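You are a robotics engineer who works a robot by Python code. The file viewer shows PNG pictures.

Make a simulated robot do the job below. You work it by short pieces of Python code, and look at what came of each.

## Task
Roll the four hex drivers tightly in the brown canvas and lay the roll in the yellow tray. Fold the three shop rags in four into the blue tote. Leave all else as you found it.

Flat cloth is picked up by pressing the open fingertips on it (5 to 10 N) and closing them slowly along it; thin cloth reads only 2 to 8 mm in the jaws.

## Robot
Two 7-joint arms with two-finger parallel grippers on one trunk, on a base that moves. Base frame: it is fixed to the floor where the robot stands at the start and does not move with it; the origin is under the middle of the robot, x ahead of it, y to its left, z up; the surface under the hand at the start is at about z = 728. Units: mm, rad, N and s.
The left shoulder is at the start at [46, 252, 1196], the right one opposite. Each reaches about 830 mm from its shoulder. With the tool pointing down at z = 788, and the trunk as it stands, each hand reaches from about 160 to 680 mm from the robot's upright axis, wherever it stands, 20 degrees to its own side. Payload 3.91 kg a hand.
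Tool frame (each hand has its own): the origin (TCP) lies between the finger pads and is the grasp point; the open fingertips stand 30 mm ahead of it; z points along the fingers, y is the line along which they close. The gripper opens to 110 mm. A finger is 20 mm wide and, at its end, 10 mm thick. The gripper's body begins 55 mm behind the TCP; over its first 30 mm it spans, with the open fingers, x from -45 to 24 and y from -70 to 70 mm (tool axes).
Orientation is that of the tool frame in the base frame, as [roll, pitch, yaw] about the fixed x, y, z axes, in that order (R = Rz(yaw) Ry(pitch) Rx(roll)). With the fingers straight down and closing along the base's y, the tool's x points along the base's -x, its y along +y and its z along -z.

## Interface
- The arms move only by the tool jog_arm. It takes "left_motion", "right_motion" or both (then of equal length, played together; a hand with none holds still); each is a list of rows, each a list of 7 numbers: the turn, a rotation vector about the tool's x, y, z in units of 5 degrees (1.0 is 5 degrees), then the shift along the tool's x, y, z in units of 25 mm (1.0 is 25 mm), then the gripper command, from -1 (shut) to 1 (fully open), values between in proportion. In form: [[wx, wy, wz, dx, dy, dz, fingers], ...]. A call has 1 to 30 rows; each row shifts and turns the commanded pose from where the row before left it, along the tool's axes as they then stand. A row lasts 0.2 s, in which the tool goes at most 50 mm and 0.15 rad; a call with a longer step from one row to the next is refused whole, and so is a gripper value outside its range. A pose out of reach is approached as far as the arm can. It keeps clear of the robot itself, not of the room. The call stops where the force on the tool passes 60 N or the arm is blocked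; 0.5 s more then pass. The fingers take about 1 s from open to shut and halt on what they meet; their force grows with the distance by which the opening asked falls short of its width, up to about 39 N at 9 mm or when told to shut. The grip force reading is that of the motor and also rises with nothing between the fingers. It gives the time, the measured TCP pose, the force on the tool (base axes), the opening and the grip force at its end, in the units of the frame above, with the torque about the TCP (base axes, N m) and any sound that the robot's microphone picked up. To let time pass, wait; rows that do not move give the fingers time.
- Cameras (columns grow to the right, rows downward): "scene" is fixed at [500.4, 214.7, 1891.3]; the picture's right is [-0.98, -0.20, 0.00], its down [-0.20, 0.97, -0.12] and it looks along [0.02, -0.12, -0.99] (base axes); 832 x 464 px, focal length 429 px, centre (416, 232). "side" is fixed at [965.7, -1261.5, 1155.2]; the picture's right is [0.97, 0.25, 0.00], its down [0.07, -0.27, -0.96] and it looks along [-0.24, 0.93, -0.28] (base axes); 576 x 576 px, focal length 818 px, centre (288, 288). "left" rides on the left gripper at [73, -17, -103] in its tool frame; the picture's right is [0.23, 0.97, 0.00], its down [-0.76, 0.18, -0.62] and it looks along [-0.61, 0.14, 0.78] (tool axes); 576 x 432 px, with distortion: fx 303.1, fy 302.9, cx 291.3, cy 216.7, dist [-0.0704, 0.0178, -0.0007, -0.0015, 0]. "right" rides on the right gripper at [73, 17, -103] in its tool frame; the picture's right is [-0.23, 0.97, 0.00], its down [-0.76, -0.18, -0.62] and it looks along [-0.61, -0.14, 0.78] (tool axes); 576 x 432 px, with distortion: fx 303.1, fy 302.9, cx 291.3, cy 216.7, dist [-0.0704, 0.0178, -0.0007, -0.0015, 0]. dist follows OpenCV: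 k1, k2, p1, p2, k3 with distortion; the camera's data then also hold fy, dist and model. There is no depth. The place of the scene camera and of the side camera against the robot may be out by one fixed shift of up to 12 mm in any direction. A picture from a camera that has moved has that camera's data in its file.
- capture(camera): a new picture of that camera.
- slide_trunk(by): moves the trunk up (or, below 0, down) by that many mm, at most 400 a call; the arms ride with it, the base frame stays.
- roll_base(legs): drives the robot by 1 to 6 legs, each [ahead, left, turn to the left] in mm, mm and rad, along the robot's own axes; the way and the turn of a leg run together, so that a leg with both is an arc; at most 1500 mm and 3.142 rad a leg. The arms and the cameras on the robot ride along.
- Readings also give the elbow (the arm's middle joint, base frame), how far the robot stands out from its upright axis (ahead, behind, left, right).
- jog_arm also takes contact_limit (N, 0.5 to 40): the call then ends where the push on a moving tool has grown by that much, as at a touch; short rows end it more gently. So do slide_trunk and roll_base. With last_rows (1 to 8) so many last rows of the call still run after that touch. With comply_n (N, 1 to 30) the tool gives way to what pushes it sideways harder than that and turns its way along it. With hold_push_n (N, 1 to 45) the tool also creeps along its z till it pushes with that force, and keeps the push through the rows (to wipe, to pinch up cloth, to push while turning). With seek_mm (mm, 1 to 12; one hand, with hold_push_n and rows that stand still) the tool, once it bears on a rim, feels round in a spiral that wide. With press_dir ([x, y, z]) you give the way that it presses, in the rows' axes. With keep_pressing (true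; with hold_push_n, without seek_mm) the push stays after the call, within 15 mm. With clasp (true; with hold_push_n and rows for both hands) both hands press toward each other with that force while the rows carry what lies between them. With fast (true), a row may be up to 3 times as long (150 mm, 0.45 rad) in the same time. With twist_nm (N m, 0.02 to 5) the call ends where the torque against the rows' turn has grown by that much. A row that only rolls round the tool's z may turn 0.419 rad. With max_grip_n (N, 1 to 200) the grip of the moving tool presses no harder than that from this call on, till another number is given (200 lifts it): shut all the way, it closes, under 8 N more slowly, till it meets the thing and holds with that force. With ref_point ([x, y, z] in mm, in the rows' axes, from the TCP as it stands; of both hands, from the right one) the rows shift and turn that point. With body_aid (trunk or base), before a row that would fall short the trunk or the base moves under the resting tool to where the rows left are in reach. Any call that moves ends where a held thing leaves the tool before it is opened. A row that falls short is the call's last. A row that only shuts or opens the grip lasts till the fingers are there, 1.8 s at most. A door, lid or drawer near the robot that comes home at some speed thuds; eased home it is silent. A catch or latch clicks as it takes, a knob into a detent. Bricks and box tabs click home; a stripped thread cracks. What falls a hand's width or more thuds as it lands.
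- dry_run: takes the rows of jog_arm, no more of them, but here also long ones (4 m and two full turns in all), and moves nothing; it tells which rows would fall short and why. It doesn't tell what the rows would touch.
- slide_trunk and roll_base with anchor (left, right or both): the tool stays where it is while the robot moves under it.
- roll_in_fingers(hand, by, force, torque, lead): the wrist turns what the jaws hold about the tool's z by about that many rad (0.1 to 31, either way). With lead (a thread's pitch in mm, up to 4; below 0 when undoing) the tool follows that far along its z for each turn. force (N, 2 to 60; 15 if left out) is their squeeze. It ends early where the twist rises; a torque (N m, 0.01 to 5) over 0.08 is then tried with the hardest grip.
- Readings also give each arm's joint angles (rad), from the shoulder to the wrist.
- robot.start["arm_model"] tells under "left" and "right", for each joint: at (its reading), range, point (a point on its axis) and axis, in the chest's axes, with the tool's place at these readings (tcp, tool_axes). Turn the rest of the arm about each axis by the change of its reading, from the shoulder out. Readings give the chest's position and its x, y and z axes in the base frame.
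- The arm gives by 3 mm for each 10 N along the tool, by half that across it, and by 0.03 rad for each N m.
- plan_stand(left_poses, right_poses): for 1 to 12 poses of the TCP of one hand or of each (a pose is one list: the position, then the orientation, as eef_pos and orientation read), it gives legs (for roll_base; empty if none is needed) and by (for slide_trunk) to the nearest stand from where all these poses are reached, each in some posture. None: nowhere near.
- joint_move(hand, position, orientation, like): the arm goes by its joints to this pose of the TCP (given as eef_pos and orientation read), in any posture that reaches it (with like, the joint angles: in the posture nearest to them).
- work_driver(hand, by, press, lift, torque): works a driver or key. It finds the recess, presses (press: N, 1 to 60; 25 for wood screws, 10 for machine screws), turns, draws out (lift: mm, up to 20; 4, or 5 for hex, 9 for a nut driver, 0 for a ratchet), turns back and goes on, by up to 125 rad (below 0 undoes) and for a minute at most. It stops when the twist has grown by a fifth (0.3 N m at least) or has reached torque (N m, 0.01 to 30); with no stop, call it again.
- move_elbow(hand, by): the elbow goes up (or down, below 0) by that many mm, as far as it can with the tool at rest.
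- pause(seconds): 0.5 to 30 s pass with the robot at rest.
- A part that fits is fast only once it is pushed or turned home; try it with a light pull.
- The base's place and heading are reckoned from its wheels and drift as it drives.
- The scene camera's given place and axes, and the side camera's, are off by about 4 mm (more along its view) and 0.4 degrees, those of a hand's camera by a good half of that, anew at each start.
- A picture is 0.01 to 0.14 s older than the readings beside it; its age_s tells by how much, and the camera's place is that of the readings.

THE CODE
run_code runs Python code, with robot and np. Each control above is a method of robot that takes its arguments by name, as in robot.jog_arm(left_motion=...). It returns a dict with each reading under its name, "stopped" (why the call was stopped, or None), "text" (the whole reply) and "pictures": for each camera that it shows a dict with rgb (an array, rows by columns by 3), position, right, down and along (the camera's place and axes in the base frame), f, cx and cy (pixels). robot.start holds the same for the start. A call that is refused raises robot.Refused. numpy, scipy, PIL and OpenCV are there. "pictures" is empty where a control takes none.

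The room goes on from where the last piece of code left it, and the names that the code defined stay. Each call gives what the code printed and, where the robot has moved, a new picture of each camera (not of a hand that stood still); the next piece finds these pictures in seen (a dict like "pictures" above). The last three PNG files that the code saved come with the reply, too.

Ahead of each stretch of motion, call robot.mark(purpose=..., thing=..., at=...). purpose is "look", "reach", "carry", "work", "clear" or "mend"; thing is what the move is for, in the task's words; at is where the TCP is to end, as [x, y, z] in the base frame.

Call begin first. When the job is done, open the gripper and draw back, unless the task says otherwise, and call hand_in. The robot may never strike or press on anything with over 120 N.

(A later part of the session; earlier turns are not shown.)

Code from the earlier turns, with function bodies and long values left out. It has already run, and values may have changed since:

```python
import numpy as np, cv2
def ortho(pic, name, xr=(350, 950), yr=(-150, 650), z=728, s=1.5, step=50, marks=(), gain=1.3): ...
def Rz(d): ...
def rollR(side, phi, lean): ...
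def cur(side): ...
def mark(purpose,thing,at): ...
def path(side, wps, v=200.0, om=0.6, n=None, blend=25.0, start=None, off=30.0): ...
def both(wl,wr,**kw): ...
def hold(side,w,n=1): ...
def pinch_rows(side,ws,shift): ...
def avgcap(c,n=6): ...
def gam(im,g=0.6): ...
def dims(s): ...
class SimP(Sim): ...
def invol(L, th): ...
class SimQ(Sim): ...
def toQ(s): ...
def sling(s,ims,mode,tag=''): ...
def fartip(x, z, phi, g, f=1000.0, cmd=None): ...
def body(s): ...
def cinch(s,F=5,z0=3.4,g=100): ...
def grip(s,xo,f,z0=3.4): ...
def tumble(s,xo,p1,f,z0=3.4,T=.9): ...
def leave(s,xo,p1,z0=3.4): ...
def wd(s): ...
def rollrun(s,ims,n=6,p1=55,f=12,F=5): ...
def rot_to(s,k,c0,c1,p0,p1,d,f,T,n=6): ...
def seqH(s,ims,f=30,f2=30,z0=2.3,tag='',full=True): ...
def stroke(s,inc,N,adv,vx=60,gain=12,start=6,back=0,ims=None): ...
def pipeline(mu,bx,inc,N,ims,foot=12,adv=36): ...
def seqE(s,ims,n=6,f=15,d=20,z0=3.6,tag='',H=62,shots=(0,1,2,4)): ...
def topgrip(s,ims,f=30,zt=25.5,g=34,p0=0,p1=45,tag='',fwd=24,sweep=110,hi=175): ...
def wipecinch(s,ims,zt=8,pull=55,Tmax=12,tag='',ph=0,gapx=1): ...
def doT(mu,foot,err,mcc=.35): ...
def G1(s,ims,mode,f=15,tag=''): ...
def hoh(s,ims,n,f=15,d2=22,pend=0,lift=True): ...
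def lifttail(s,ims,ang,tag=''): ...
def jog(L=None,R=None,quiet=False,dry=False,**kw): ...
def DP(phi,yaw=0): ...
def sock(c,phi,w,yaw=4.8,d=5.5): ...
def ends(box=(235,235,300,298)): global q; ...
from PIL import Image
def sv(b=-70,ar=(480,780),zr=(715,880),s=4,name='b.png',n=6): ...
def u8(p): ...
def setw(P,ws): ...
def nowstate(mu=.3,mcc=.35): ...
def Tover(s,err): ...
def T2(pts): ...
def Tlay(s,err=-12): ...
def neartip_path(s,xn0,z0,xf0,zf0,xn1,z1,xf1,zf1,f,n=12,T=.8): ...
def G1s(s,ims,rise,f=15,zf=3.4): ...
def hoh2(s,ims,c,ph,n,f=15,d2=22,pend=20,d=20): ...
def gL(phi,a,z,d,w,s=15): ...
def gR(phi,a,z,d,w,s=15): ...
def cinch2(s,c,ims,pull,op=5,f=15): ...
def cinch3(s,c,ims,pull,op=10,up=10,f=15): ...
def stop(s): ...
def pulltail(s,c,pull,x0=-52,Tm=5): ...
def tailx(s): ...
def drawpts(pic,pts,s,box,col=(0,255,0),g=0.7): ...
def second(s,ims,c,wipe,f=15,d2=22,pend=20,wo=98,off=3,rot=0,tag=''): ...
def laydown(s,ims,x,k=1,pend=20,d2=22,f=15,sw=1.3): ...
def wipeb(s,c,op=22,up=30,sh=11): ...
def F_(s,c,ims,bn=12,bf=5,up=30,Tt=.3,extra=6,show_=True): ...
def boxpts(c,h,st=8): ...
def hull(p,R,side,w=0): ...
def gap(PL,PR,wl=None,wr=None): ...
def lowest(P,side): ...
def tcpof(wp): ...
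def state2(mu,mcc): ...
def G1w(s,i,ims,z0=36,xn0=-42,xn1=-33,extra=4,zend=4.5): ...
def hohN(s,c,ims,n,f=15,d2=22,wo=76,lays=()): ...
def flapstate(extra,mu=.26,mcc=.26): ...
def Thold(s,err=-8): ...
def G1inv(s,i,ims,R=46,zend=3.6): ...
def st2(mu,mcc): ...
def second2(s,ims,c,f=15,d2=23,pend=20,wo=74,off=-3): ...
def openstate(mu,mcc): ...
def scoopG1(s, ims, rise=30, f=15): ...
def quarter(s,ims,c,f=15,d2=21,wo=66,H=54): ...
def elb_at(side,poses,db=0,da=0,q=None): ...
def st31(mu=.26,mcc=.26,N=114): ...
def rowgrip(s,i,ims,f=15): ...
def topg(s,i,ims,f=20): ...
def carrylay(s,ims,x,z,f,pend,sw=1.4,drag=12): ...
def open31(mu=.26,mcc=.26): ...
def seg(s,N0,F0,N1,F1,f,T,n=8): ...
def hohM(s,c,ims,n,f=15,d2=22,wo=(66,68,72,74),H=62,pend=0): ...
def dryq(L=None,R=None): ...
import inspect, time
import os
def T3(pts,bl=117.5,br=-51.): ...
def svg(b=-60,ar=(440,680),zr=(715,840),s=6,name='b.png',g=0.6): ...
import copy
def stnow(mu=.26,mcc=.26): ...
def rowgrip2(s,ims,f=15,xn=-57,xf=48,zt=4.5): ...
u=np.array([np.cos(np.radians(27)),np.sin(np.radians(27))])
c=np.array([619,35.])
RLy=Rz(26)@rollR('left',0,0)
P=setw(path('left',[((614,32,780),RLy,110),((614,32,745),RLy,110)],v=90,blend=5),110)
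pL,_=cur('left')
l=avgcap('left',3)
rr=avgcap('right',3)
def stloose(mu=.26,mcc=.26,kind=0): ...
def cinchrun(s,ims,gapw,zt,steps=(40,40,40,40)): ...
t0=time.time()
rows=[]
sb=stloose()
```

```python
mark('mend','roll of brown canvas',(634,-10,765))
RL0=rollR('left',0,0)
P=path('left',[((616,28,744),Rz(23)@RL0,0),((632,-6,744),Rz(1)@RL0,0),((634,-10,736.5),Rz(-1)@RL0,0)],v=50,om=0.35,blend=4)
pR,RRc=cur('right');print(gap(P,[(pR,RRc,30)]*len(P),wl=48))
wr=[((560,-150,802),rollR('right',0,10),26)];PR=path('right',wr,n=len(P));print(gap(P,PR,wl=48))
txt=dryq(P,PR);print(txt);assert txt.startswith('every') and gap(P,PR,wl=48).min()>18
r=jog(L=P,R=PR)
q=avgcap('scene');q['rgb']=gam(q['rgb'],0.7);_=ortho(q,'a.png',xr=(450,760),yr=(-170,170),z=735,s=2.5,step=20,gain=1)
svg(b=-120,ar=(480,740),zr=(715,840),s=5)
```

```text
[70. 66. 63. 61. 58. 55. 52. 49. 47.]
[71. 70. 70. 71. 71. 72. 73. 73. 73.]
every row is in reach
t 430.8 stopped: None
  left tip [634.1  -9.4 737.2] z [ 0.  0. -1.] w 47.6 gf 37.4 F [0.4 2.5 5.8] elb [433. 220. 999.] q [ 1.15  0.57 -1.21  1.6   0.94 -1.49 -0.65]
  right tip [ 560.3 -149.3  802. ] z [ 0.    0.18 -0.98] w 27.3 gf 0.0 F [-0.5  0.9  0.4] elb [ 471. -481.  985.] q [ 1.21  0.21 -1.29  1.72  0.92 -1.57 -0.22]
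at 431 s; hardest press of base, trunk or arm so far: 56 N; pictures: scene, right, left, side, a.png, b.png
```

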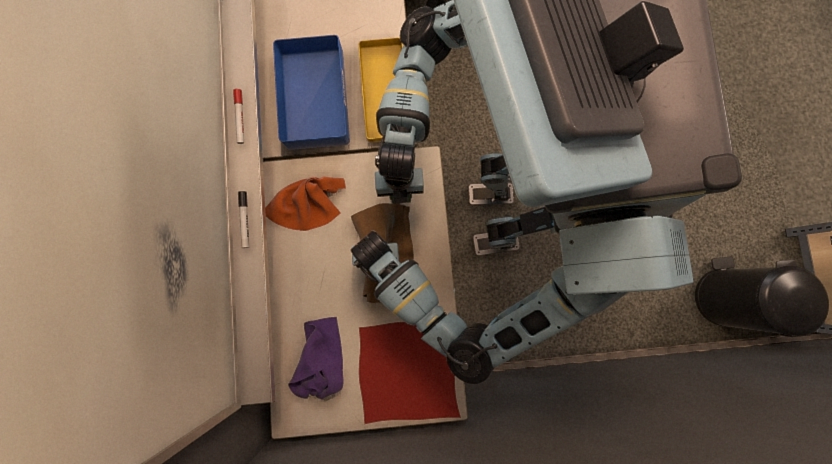

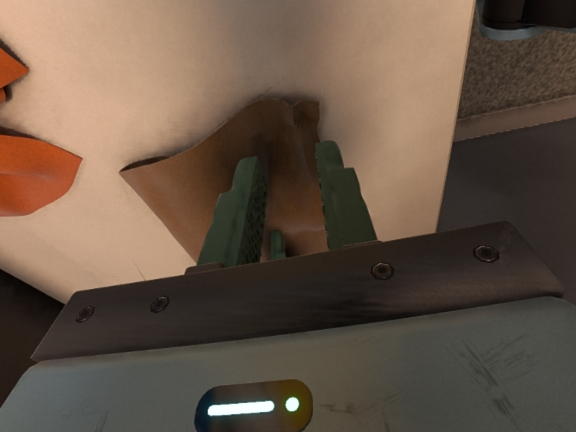

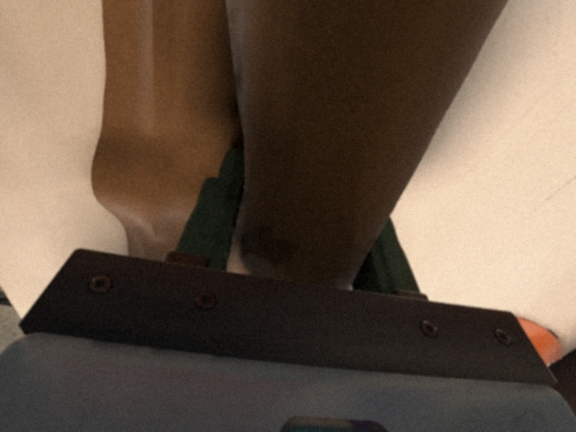

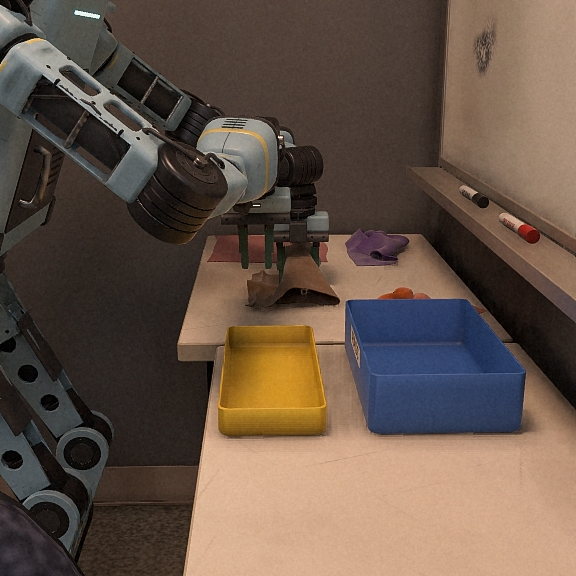

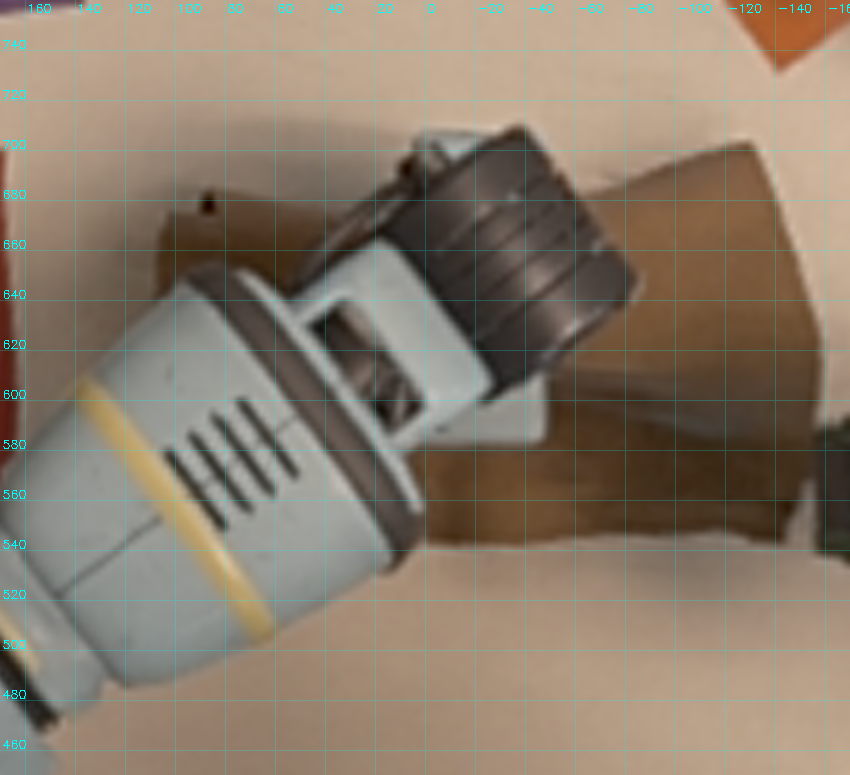

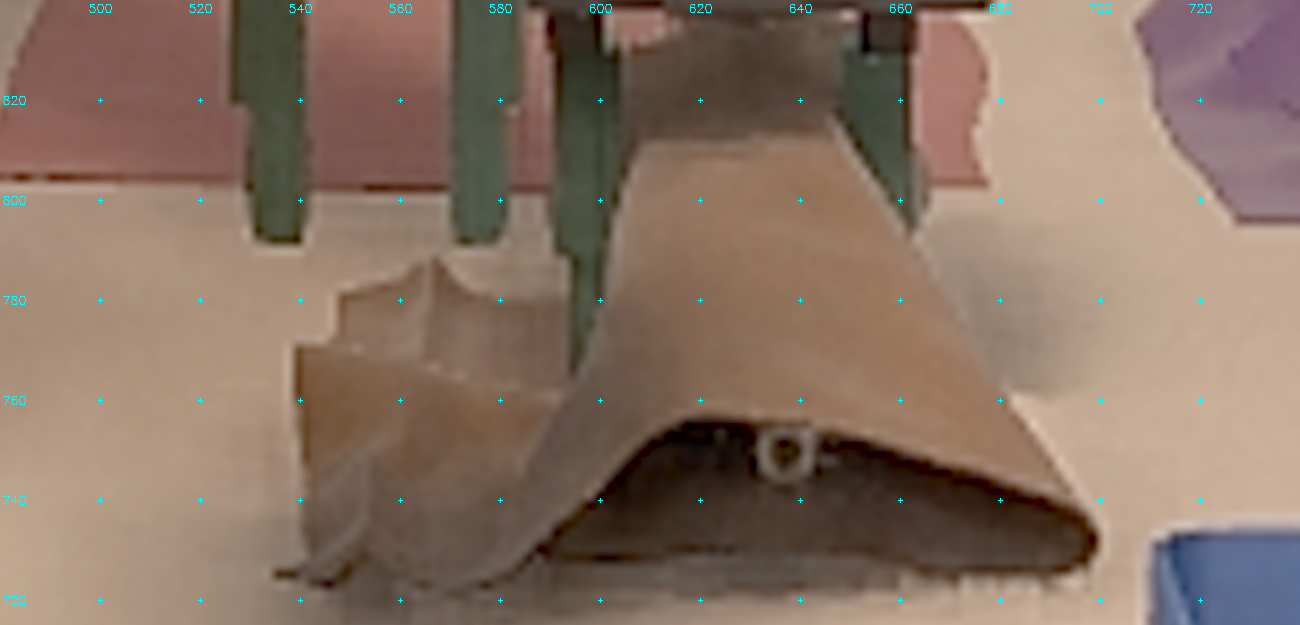

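```python
mark('clear','roll of brown canvas',(634,-10,800))
pL,RLc=cur('left')
r=jog(L=[(pL,RLc,w) for w in (52,62,75,90,100)],quiet=True)
mark('mend','brown canvas',(566,50,795))
PL=path('left',[((634,-6,800),RL0,100),((590,35,800),RL0,50),((566,50,768),RL0,26)],v=140,blend=15)
RR10=rollR('right',0,10)
PR=path('right',[((562,-122,762),RR10,26)],n=4);PR=hold('right',26,len(PL)-4)+PR
print(gap(PL,PR),[round(x[2]) for x in PL]);txt=dryq(PL,PR);print(txt);assert txt.startswith('every')
r=jog(L=PL,R=PR)
l=avgcap('left',4);l['rgb']=gam(l['rgb'],.7);rr=avgcap('right',4);rr['rgb']=gam(rr['rgb'],.7)
def orth2(xr,yl,yr_,zl=736,zr_=732,s=3.5,ml=(),mr=(),name='a.png',g=.7):
    l=avgcap('left',4);l['rgb']=gam(l['rgb'],g);rr=avgcap('right',4);rr['rgb']=gam(rr['rgb'],g)
    ortho(l,'_l.png',xr=xr,yr=yl,z=zl,s=s,step=10,gain=1,marks=ml);ortho(rr,'_r.png',xr=xr,yr=yr_,z=zr_,s=s,step=10,gain=1,marks=mr)
    A=np.array(Image.open('_l.png'));B=np.array(Image.open('_r.png'));os.remove('_l.png');os.remove('_r.png');Image.fromarray(np.hstack([A,B])).save(name)
orth2((520,720),(-20,130),(-180,-30),ml=[(553,50),(579,50)],mr=[(549,-122),(575,-122)])
svg(b=-120,ar=(480,740),zr=(715,840),s=4)
```

```text
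[72. 68. 74. 87. 96. 97. 98.] [100, 100, 95, 72, 49, 34, 26]
every row is in reach
t 435.3 stopped: None
  left tip [565.9  49.6 765.3] z [ 0.  0. -1.] w 25.7 gf 0.0 F [0.5 0.5 0. ] elb [ 379.  293. 1019.] q [ 1.06  0.84 -1.16  1.95  0.96 -1.52 -0.57]
  right tip [ 561.6 -122.2  762.3] z [-0.    0.17 -0.98] w 27.3 gf 0.0 F [-0.1  0.7  0.6] elb [ 464. -453.  973.] q [ 1.17  0.13 -1.34  1.57  0.87 -1.49 -0.26]
at 435 s; hardest press of base, trunk or arm so far: 56 N; pictures: scene, right, left, side, a.png, b.png
```

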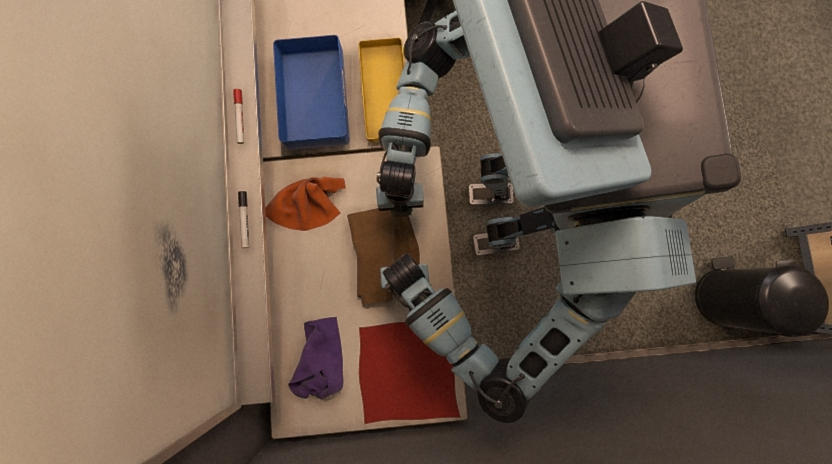

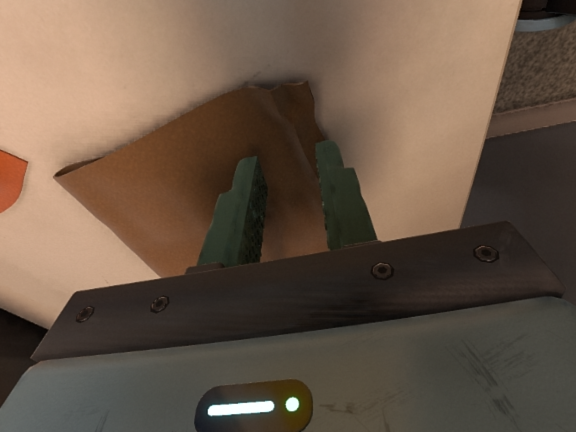

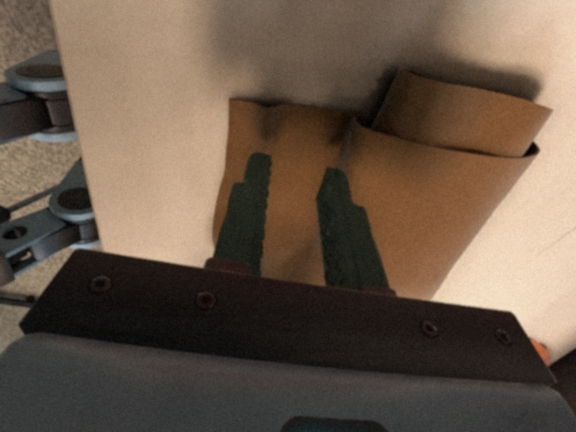

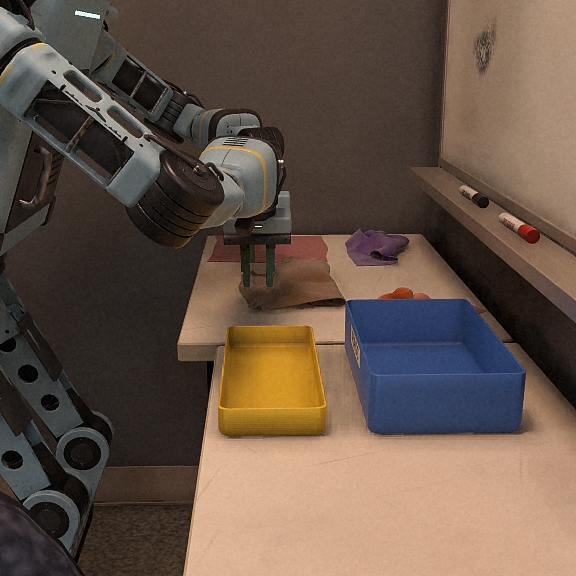

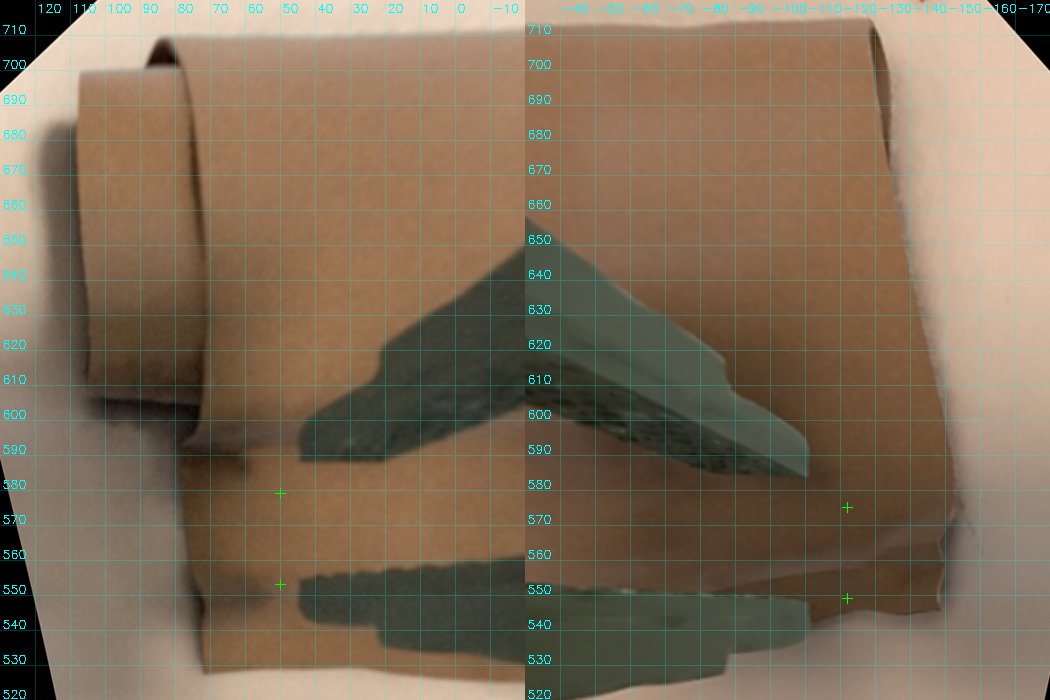

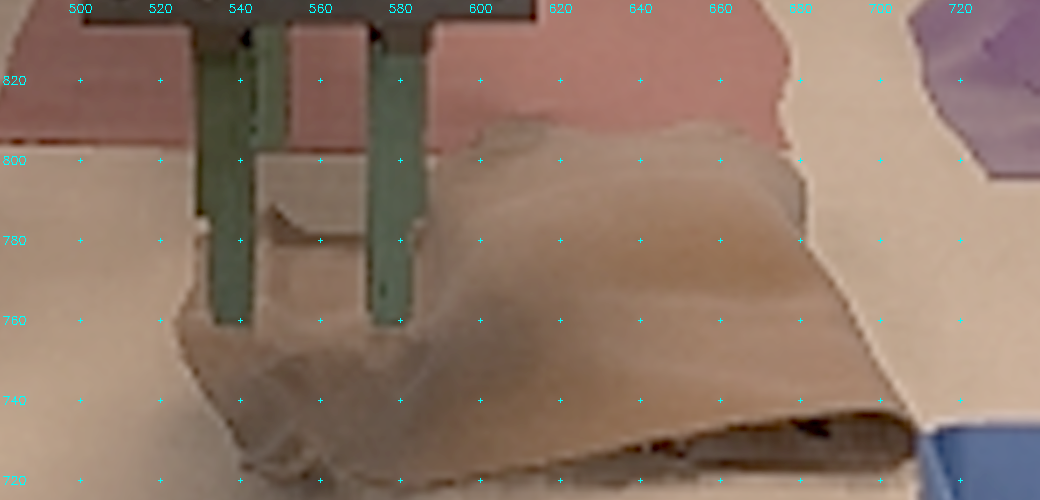

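```python
mark('mend','brown canvas',(549,47,763))
PL,PR=both([((549,47,738),RL0,26)],[((566,-121,734.5),RR10,26)],v=70)
r=jog(L=setw(PL,26),R=setw(PR,26),quiet=True)
r=jog(L=pinch_rows('left',[26,26,22,18,14,0,0],0),R=pinch_rows('right',[26,26,22,18,14,0,0],0),hold_push_n=7)
def hc(name='c.png',g=.7):
    l=avgcap('left',3);rr=avgcap('right',3)
    Image.fromarray(np.hstack([gam(l['rgb'],g),gam(rr['rgb'],g)])).resize((1728,648),Image.LANCZOS).save(name)
```

```text
t 444.3 stopped: None
  left tip [549.4  46.7 733. ] z [-0. -0. -1.] w 2.1 gf 38.9 F [1.1 0.4 6.3] elb [ 368.  291. 1007.] q [ 0.99  0.83 -1.18  1.92  0.91 -1.45 -0.57]
  right tip [ 566.5 -119.4  728.5] z [ 0.    0.17 -0.99] w 1.8 gf 38.9 F [-0.3  0.8  6.2] elb [ 456. -444.  965.] q [ 1.14  0.1  -1.36  1.46  0.83 -1.41 -0.3 ]
at 444 s; hardest press of base, trunk or arm so far: 56 N; pictures: scene, right, left, side
```

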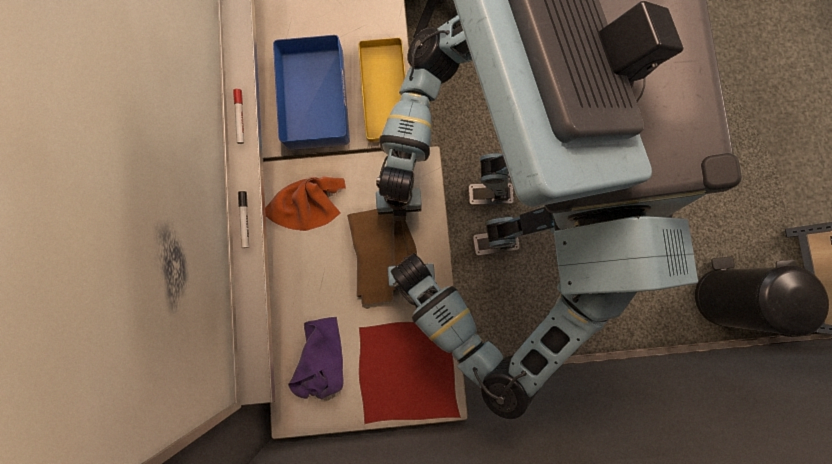

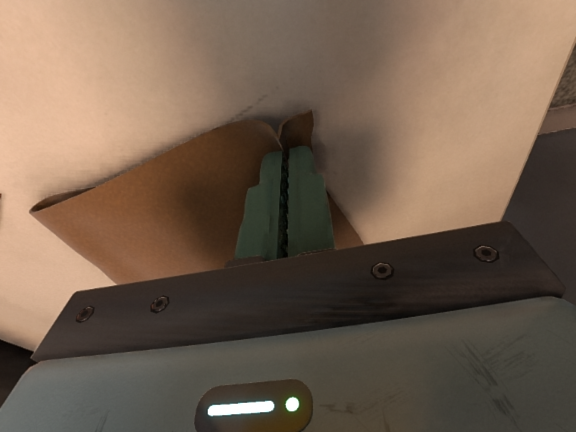

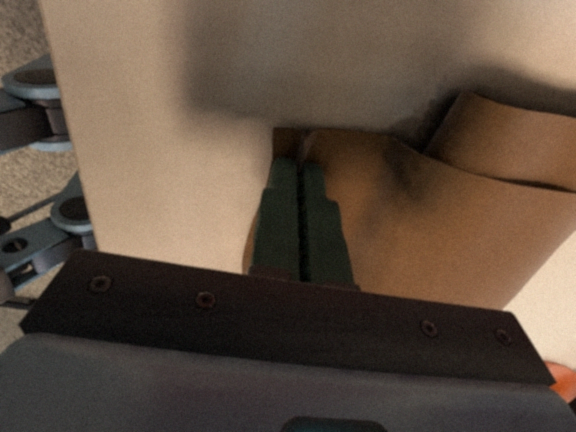

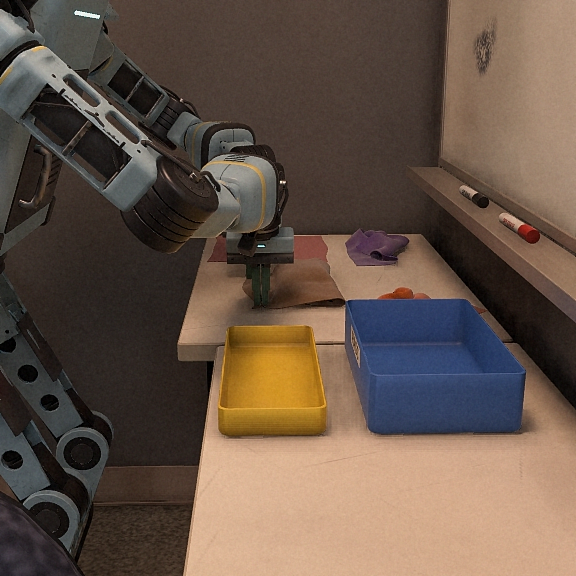

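```python
mark('mend','brown canvas',(722,66,775))
wl=[((560,49,790),RL0,0),((615,56,860),RL0,0),((695,64,890),RL0,0),((722,66,850),RL0,0),((724,66,752),RL0,0)]
wr=[((572,-117,786),RR10,0),((620,-110,856),RR10,0),((693,-103,886),rollR('right',-4,12),0),((719,-101,846),rollR('right',-8,14),0),((721,-101,748),rollR('right',-8,16),0)]
PL,PR=both(wl,wr,v=130,blend=25)
txt=dryq(PL,PR);print(txt,gap(PL,PR).min());assert txt.startswith('every')
r=jog(L=PL,R=PR)
q=avgcap('scene');q['rgb']=gam(q['rgb'],0.7);_=ortho(q,'a.png',xr=(520,860),yr=(-170,170),z=735,s=2.5,step=20,gain=1)
hc()
```

```text
every row is in reach 91.0
t 448.0 stopped: None
  left tip [723.4  67.  749.3] z [ 0.  0. -1.] w 2.1 gf 39.0 F [ 0.9 -0.4  0.4] elb [ 456.  214. 1023.] q [ 1.26  0.55 -1.13  1.23  1.03 -1.44 -0.97]
  right tip [ 720.8 -101.1  743.7] z [ 0.13  0.28 -0.95] w 1.8 gf 38.9 F [-0.6  2.   0.8] elb [ 488. -385. 1010.] q [ 1.29 -0.08 -1.23  0.89  0.92 -1.15 -0.71]
at 448 s; hardest press of base, trunk or arm so far: 56 N; pictures: scene, right, left, side, a.png, c.png
```

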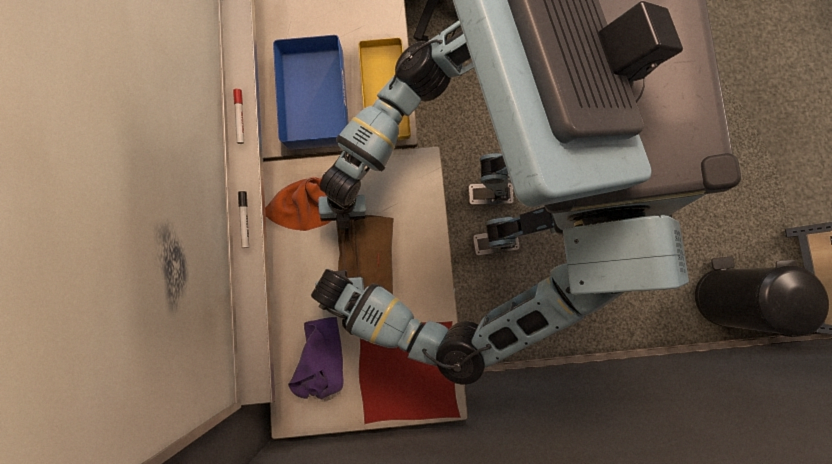

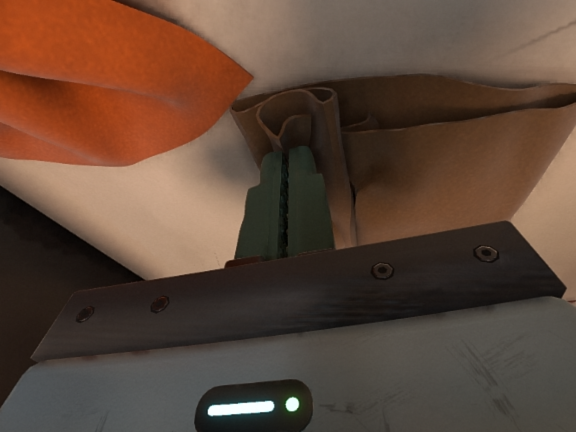

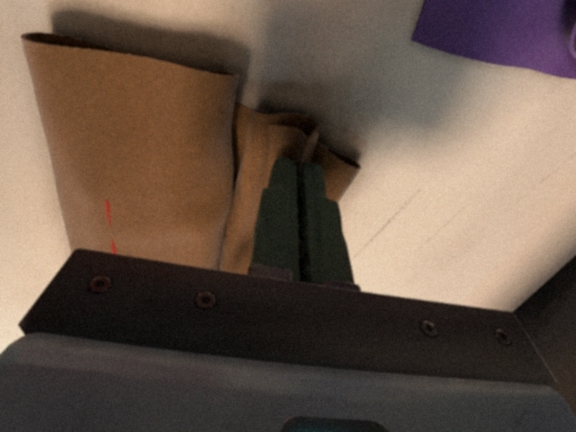

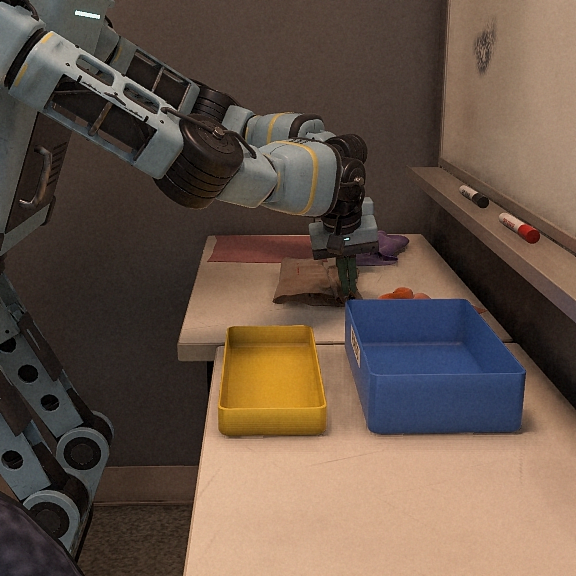

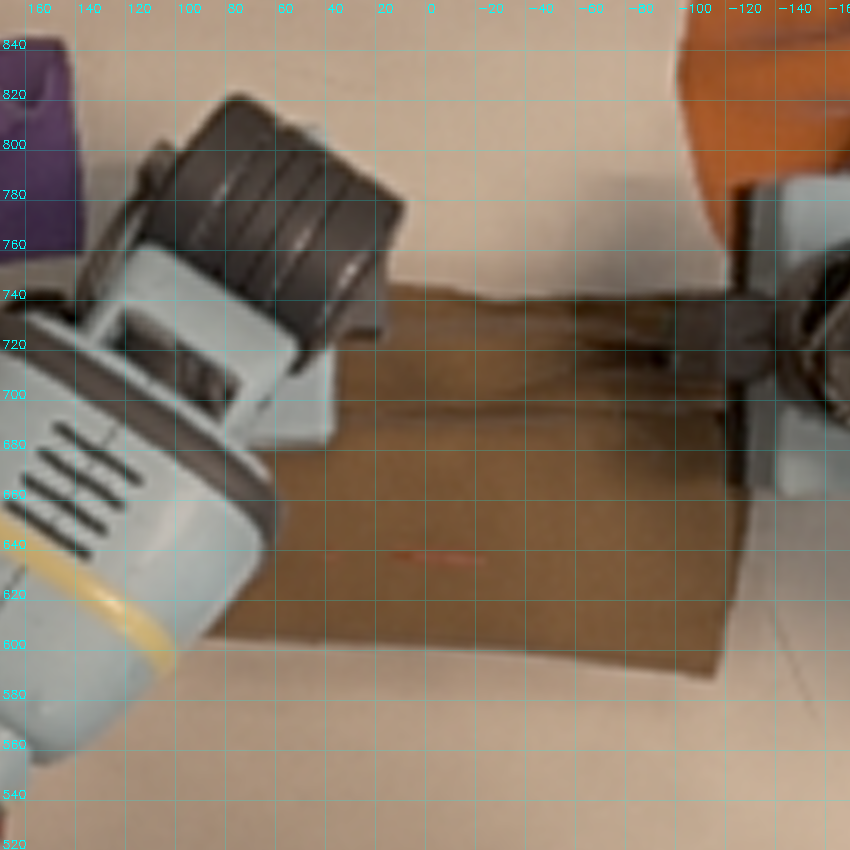

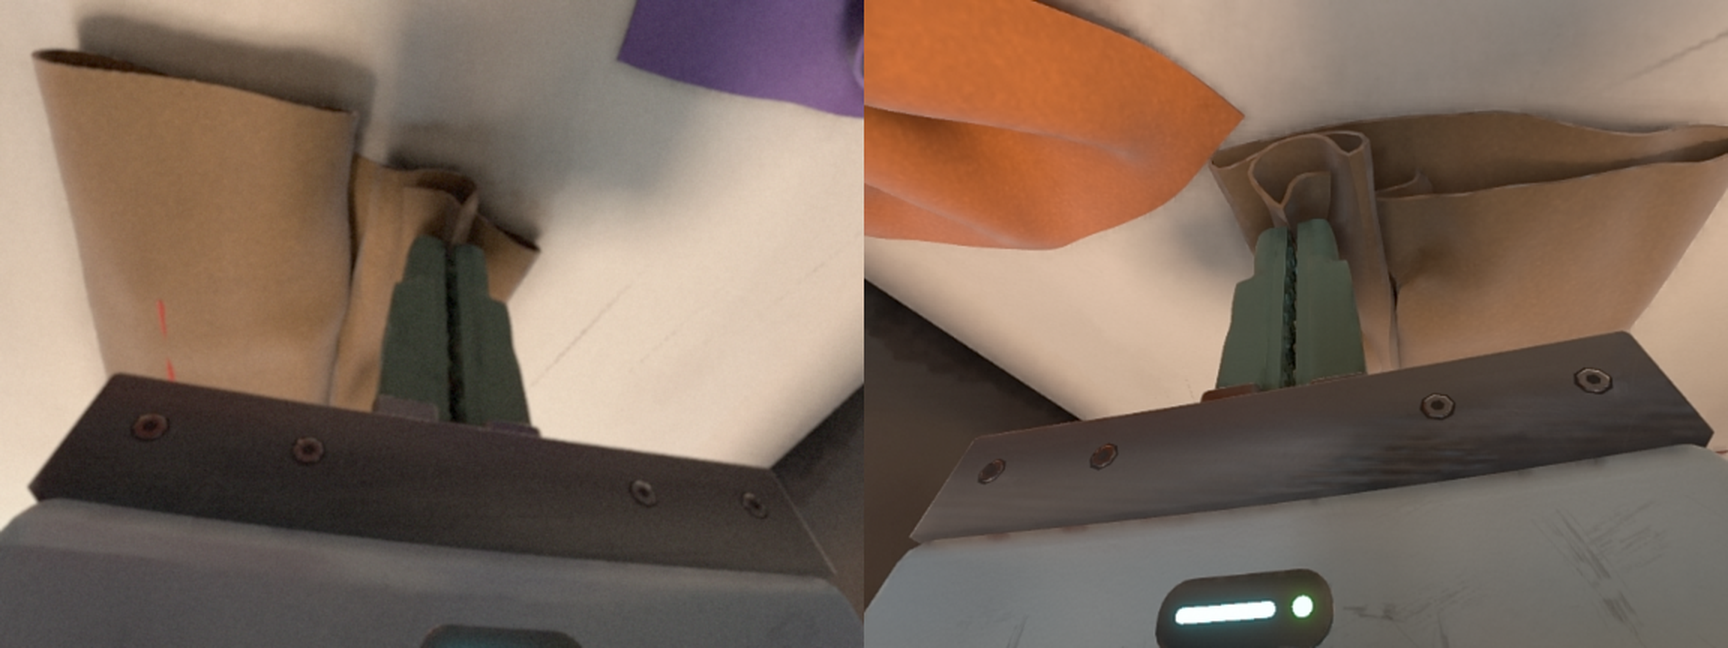

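```python
mark('mend','brown canvas',(724,68,775))
pts=[(722,850,-6),(770,850,-20),(800,800,-28),(798,780,-28),(765,775,-18),(726,750,-6)]
wl=[((a+2.7,68,z+3.5),rollR('left',ph*0.8,0),0) for a,z,ph in pts]
wr=[((a,-99.5,z),rollR('right',ph,16),0) for a,z,ph in pts]
PL,PR=both(wl,wr,v=110,blend=12)
txt=dryq(PL,PR);print(txt,gap(PL,PR).min(),len(PL));assert txt.startswith('every')
r=jog(L=PL,R=PR)
q=avgcap('scene');q['rgb']=gam(q['rgb'],0.7);_=ortho(q,'a.png',xr=(520,860),yr=(-170,170),z=735,s=2,step=20,gain=1)
hc()
```

```text
every row is in reach 102.0 16
t 451.7 stopped: None
  left tip [729.   67.8 753.6] z [ 0.09 -0.   -1.  ] w 2.1 gf 39.1 F [0.6 0.3 0.1] elb [ 448.  224. 1022.] q [ 1.24  0.58 -1.12  1.31  0.98 -1.39 -0.95]
  right tip [725.4 -99.3 749.7] z [ 0.1   0.27 -0.96] w 1.8 gf 38.6 F [-0.3  0.9  0.5] elb [ 489. -375. 1018.] q [ 1.31 -0.11 -1.2   0.82  0.95 -1.17 -0.75]
at 452 s; hardest press of base, trunk or arm so far: 56 N; pictures: scene, right, left, side, a.png, c.png
```

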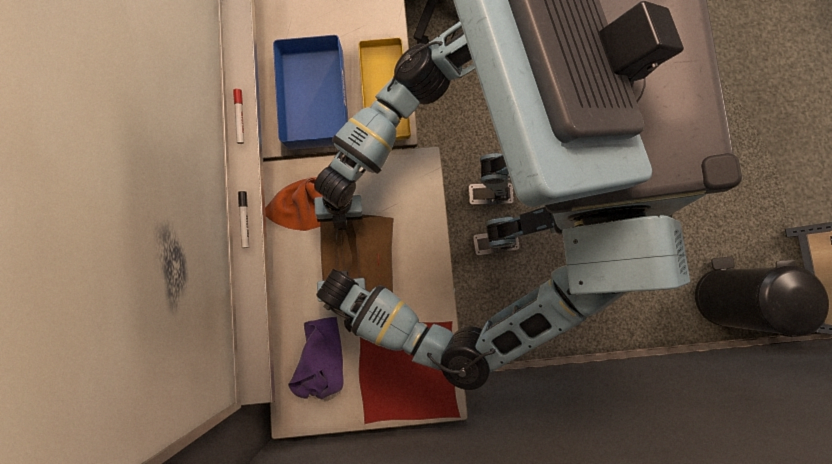

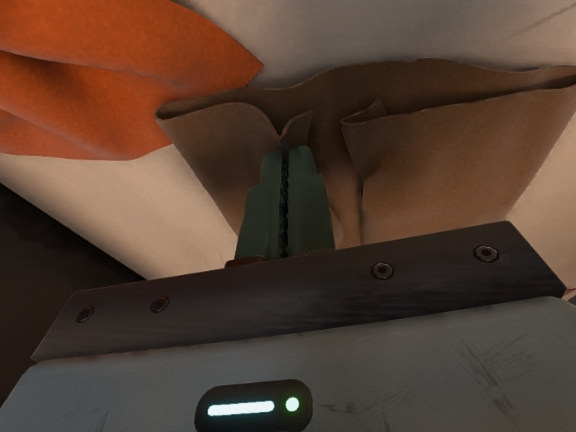

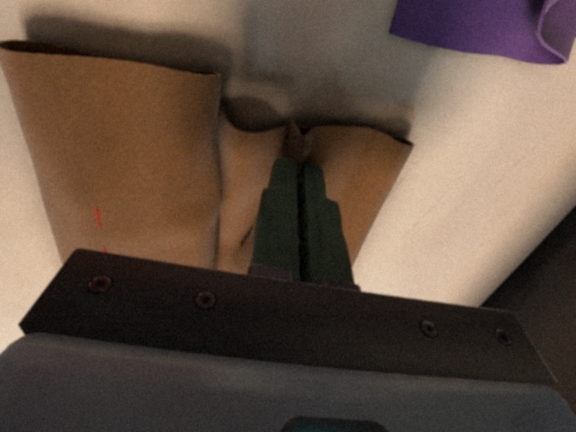

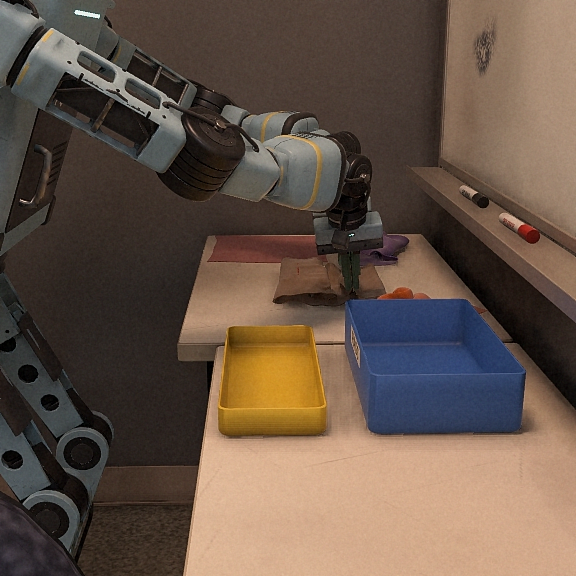

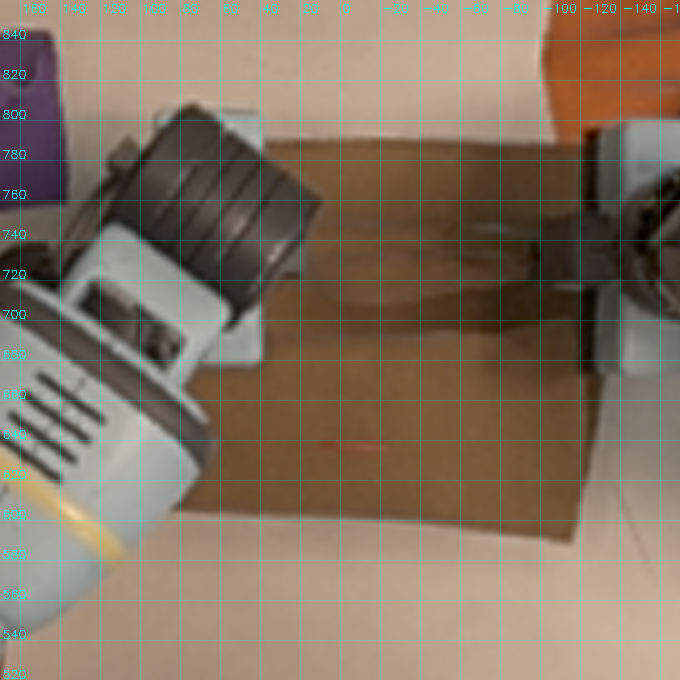

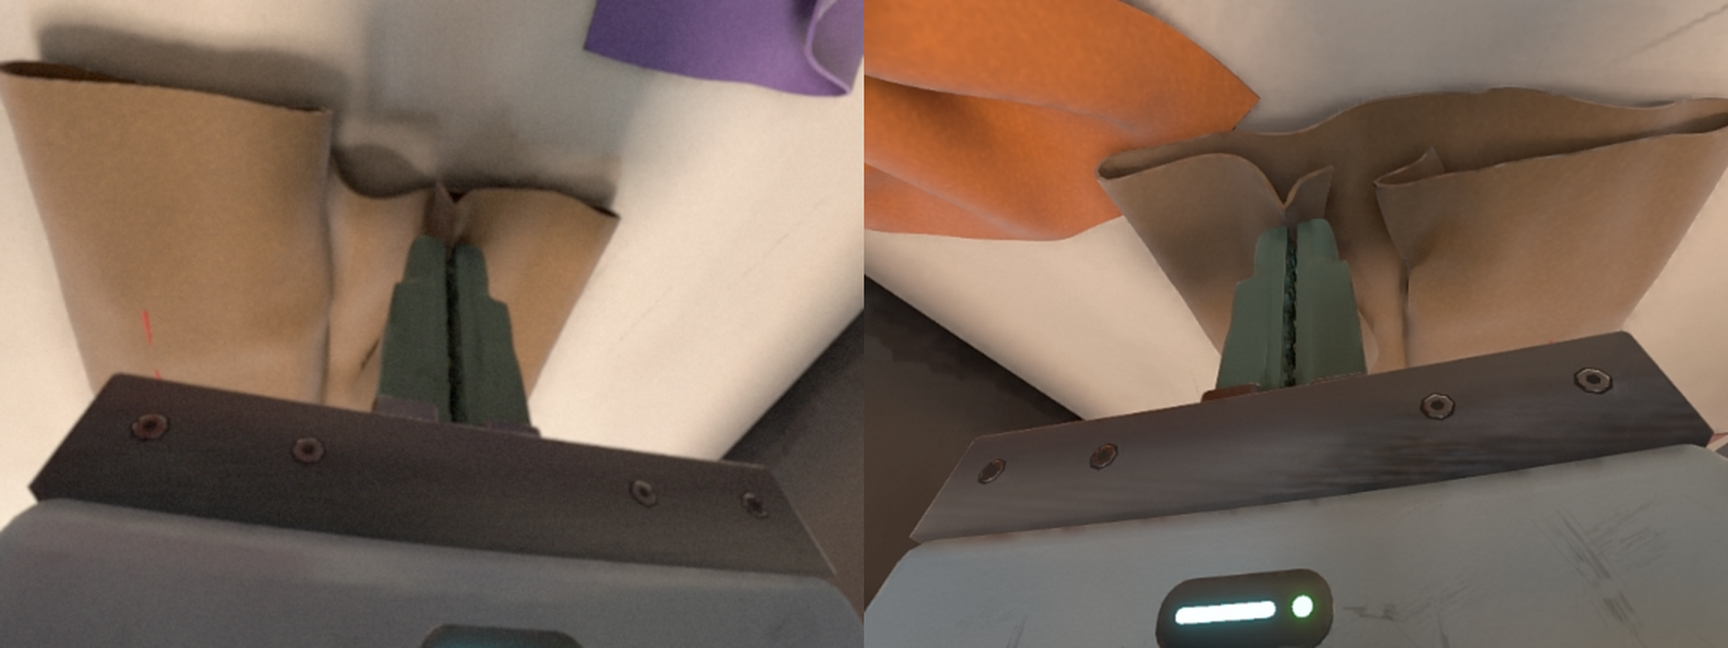

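```python
mark('clear','brown canvas',(729,68,790))
pL,RLc=cur('left');pR,RRc=cur('right')
r=jog(L=[(pL,RLc,24)]*2,R=[(pR,RRc,24)]*2,quiet=True)
mark('mend','brown canvas',(686,86,805))
RR15=rollR('right',0,15)
wl=[((726,70,785),RL0,30),((686,86,778),RL0,32)]
wr=[((722,-99,781),rollR('right',-3,16),30),((683,-92,774),RR15,32)]
PL,PR=both(wl,wr,v=100,blend=12)
txt=dryq(PL,PR);print(txt);assert txt.startswith('every')
r=jog(L=setw(PL,32),R=setw(PR,32))
orth2((580,800),(-10,140),(-160,-10),zl=745,zr_=742,s=3.5)
svg(b=-120,ar=(560,800),zr=(715,840),s=4)
hc()
```

```text
every row is in reach
t 454.0 stopped: None
  left tip [685.7  86.2 778.2] z [-0.  0. -1.] w 32.0 gf 0.0 F [0.1 0.6 0. ] elb [ 431.  255. 1030.] q [ 1.22  0.69 -1.09  1.48  1.05 -1.52 -0.9 ]
  right tip [682.7 -92.4 773.7] z [-0.    0.26 -0.97] w 31.7 gf 0.0 F [-0.3  0.5  0.4] elb [ 489. -389. 1013.] q [ 1.3  -0.07 -1.18  1.    0.98 -1.33 -0.63]
at 454 s; hardest press of base, trunk or arm so far: 56 N; pictures: scene, right, left, side, a.png, b.png, c.png
```

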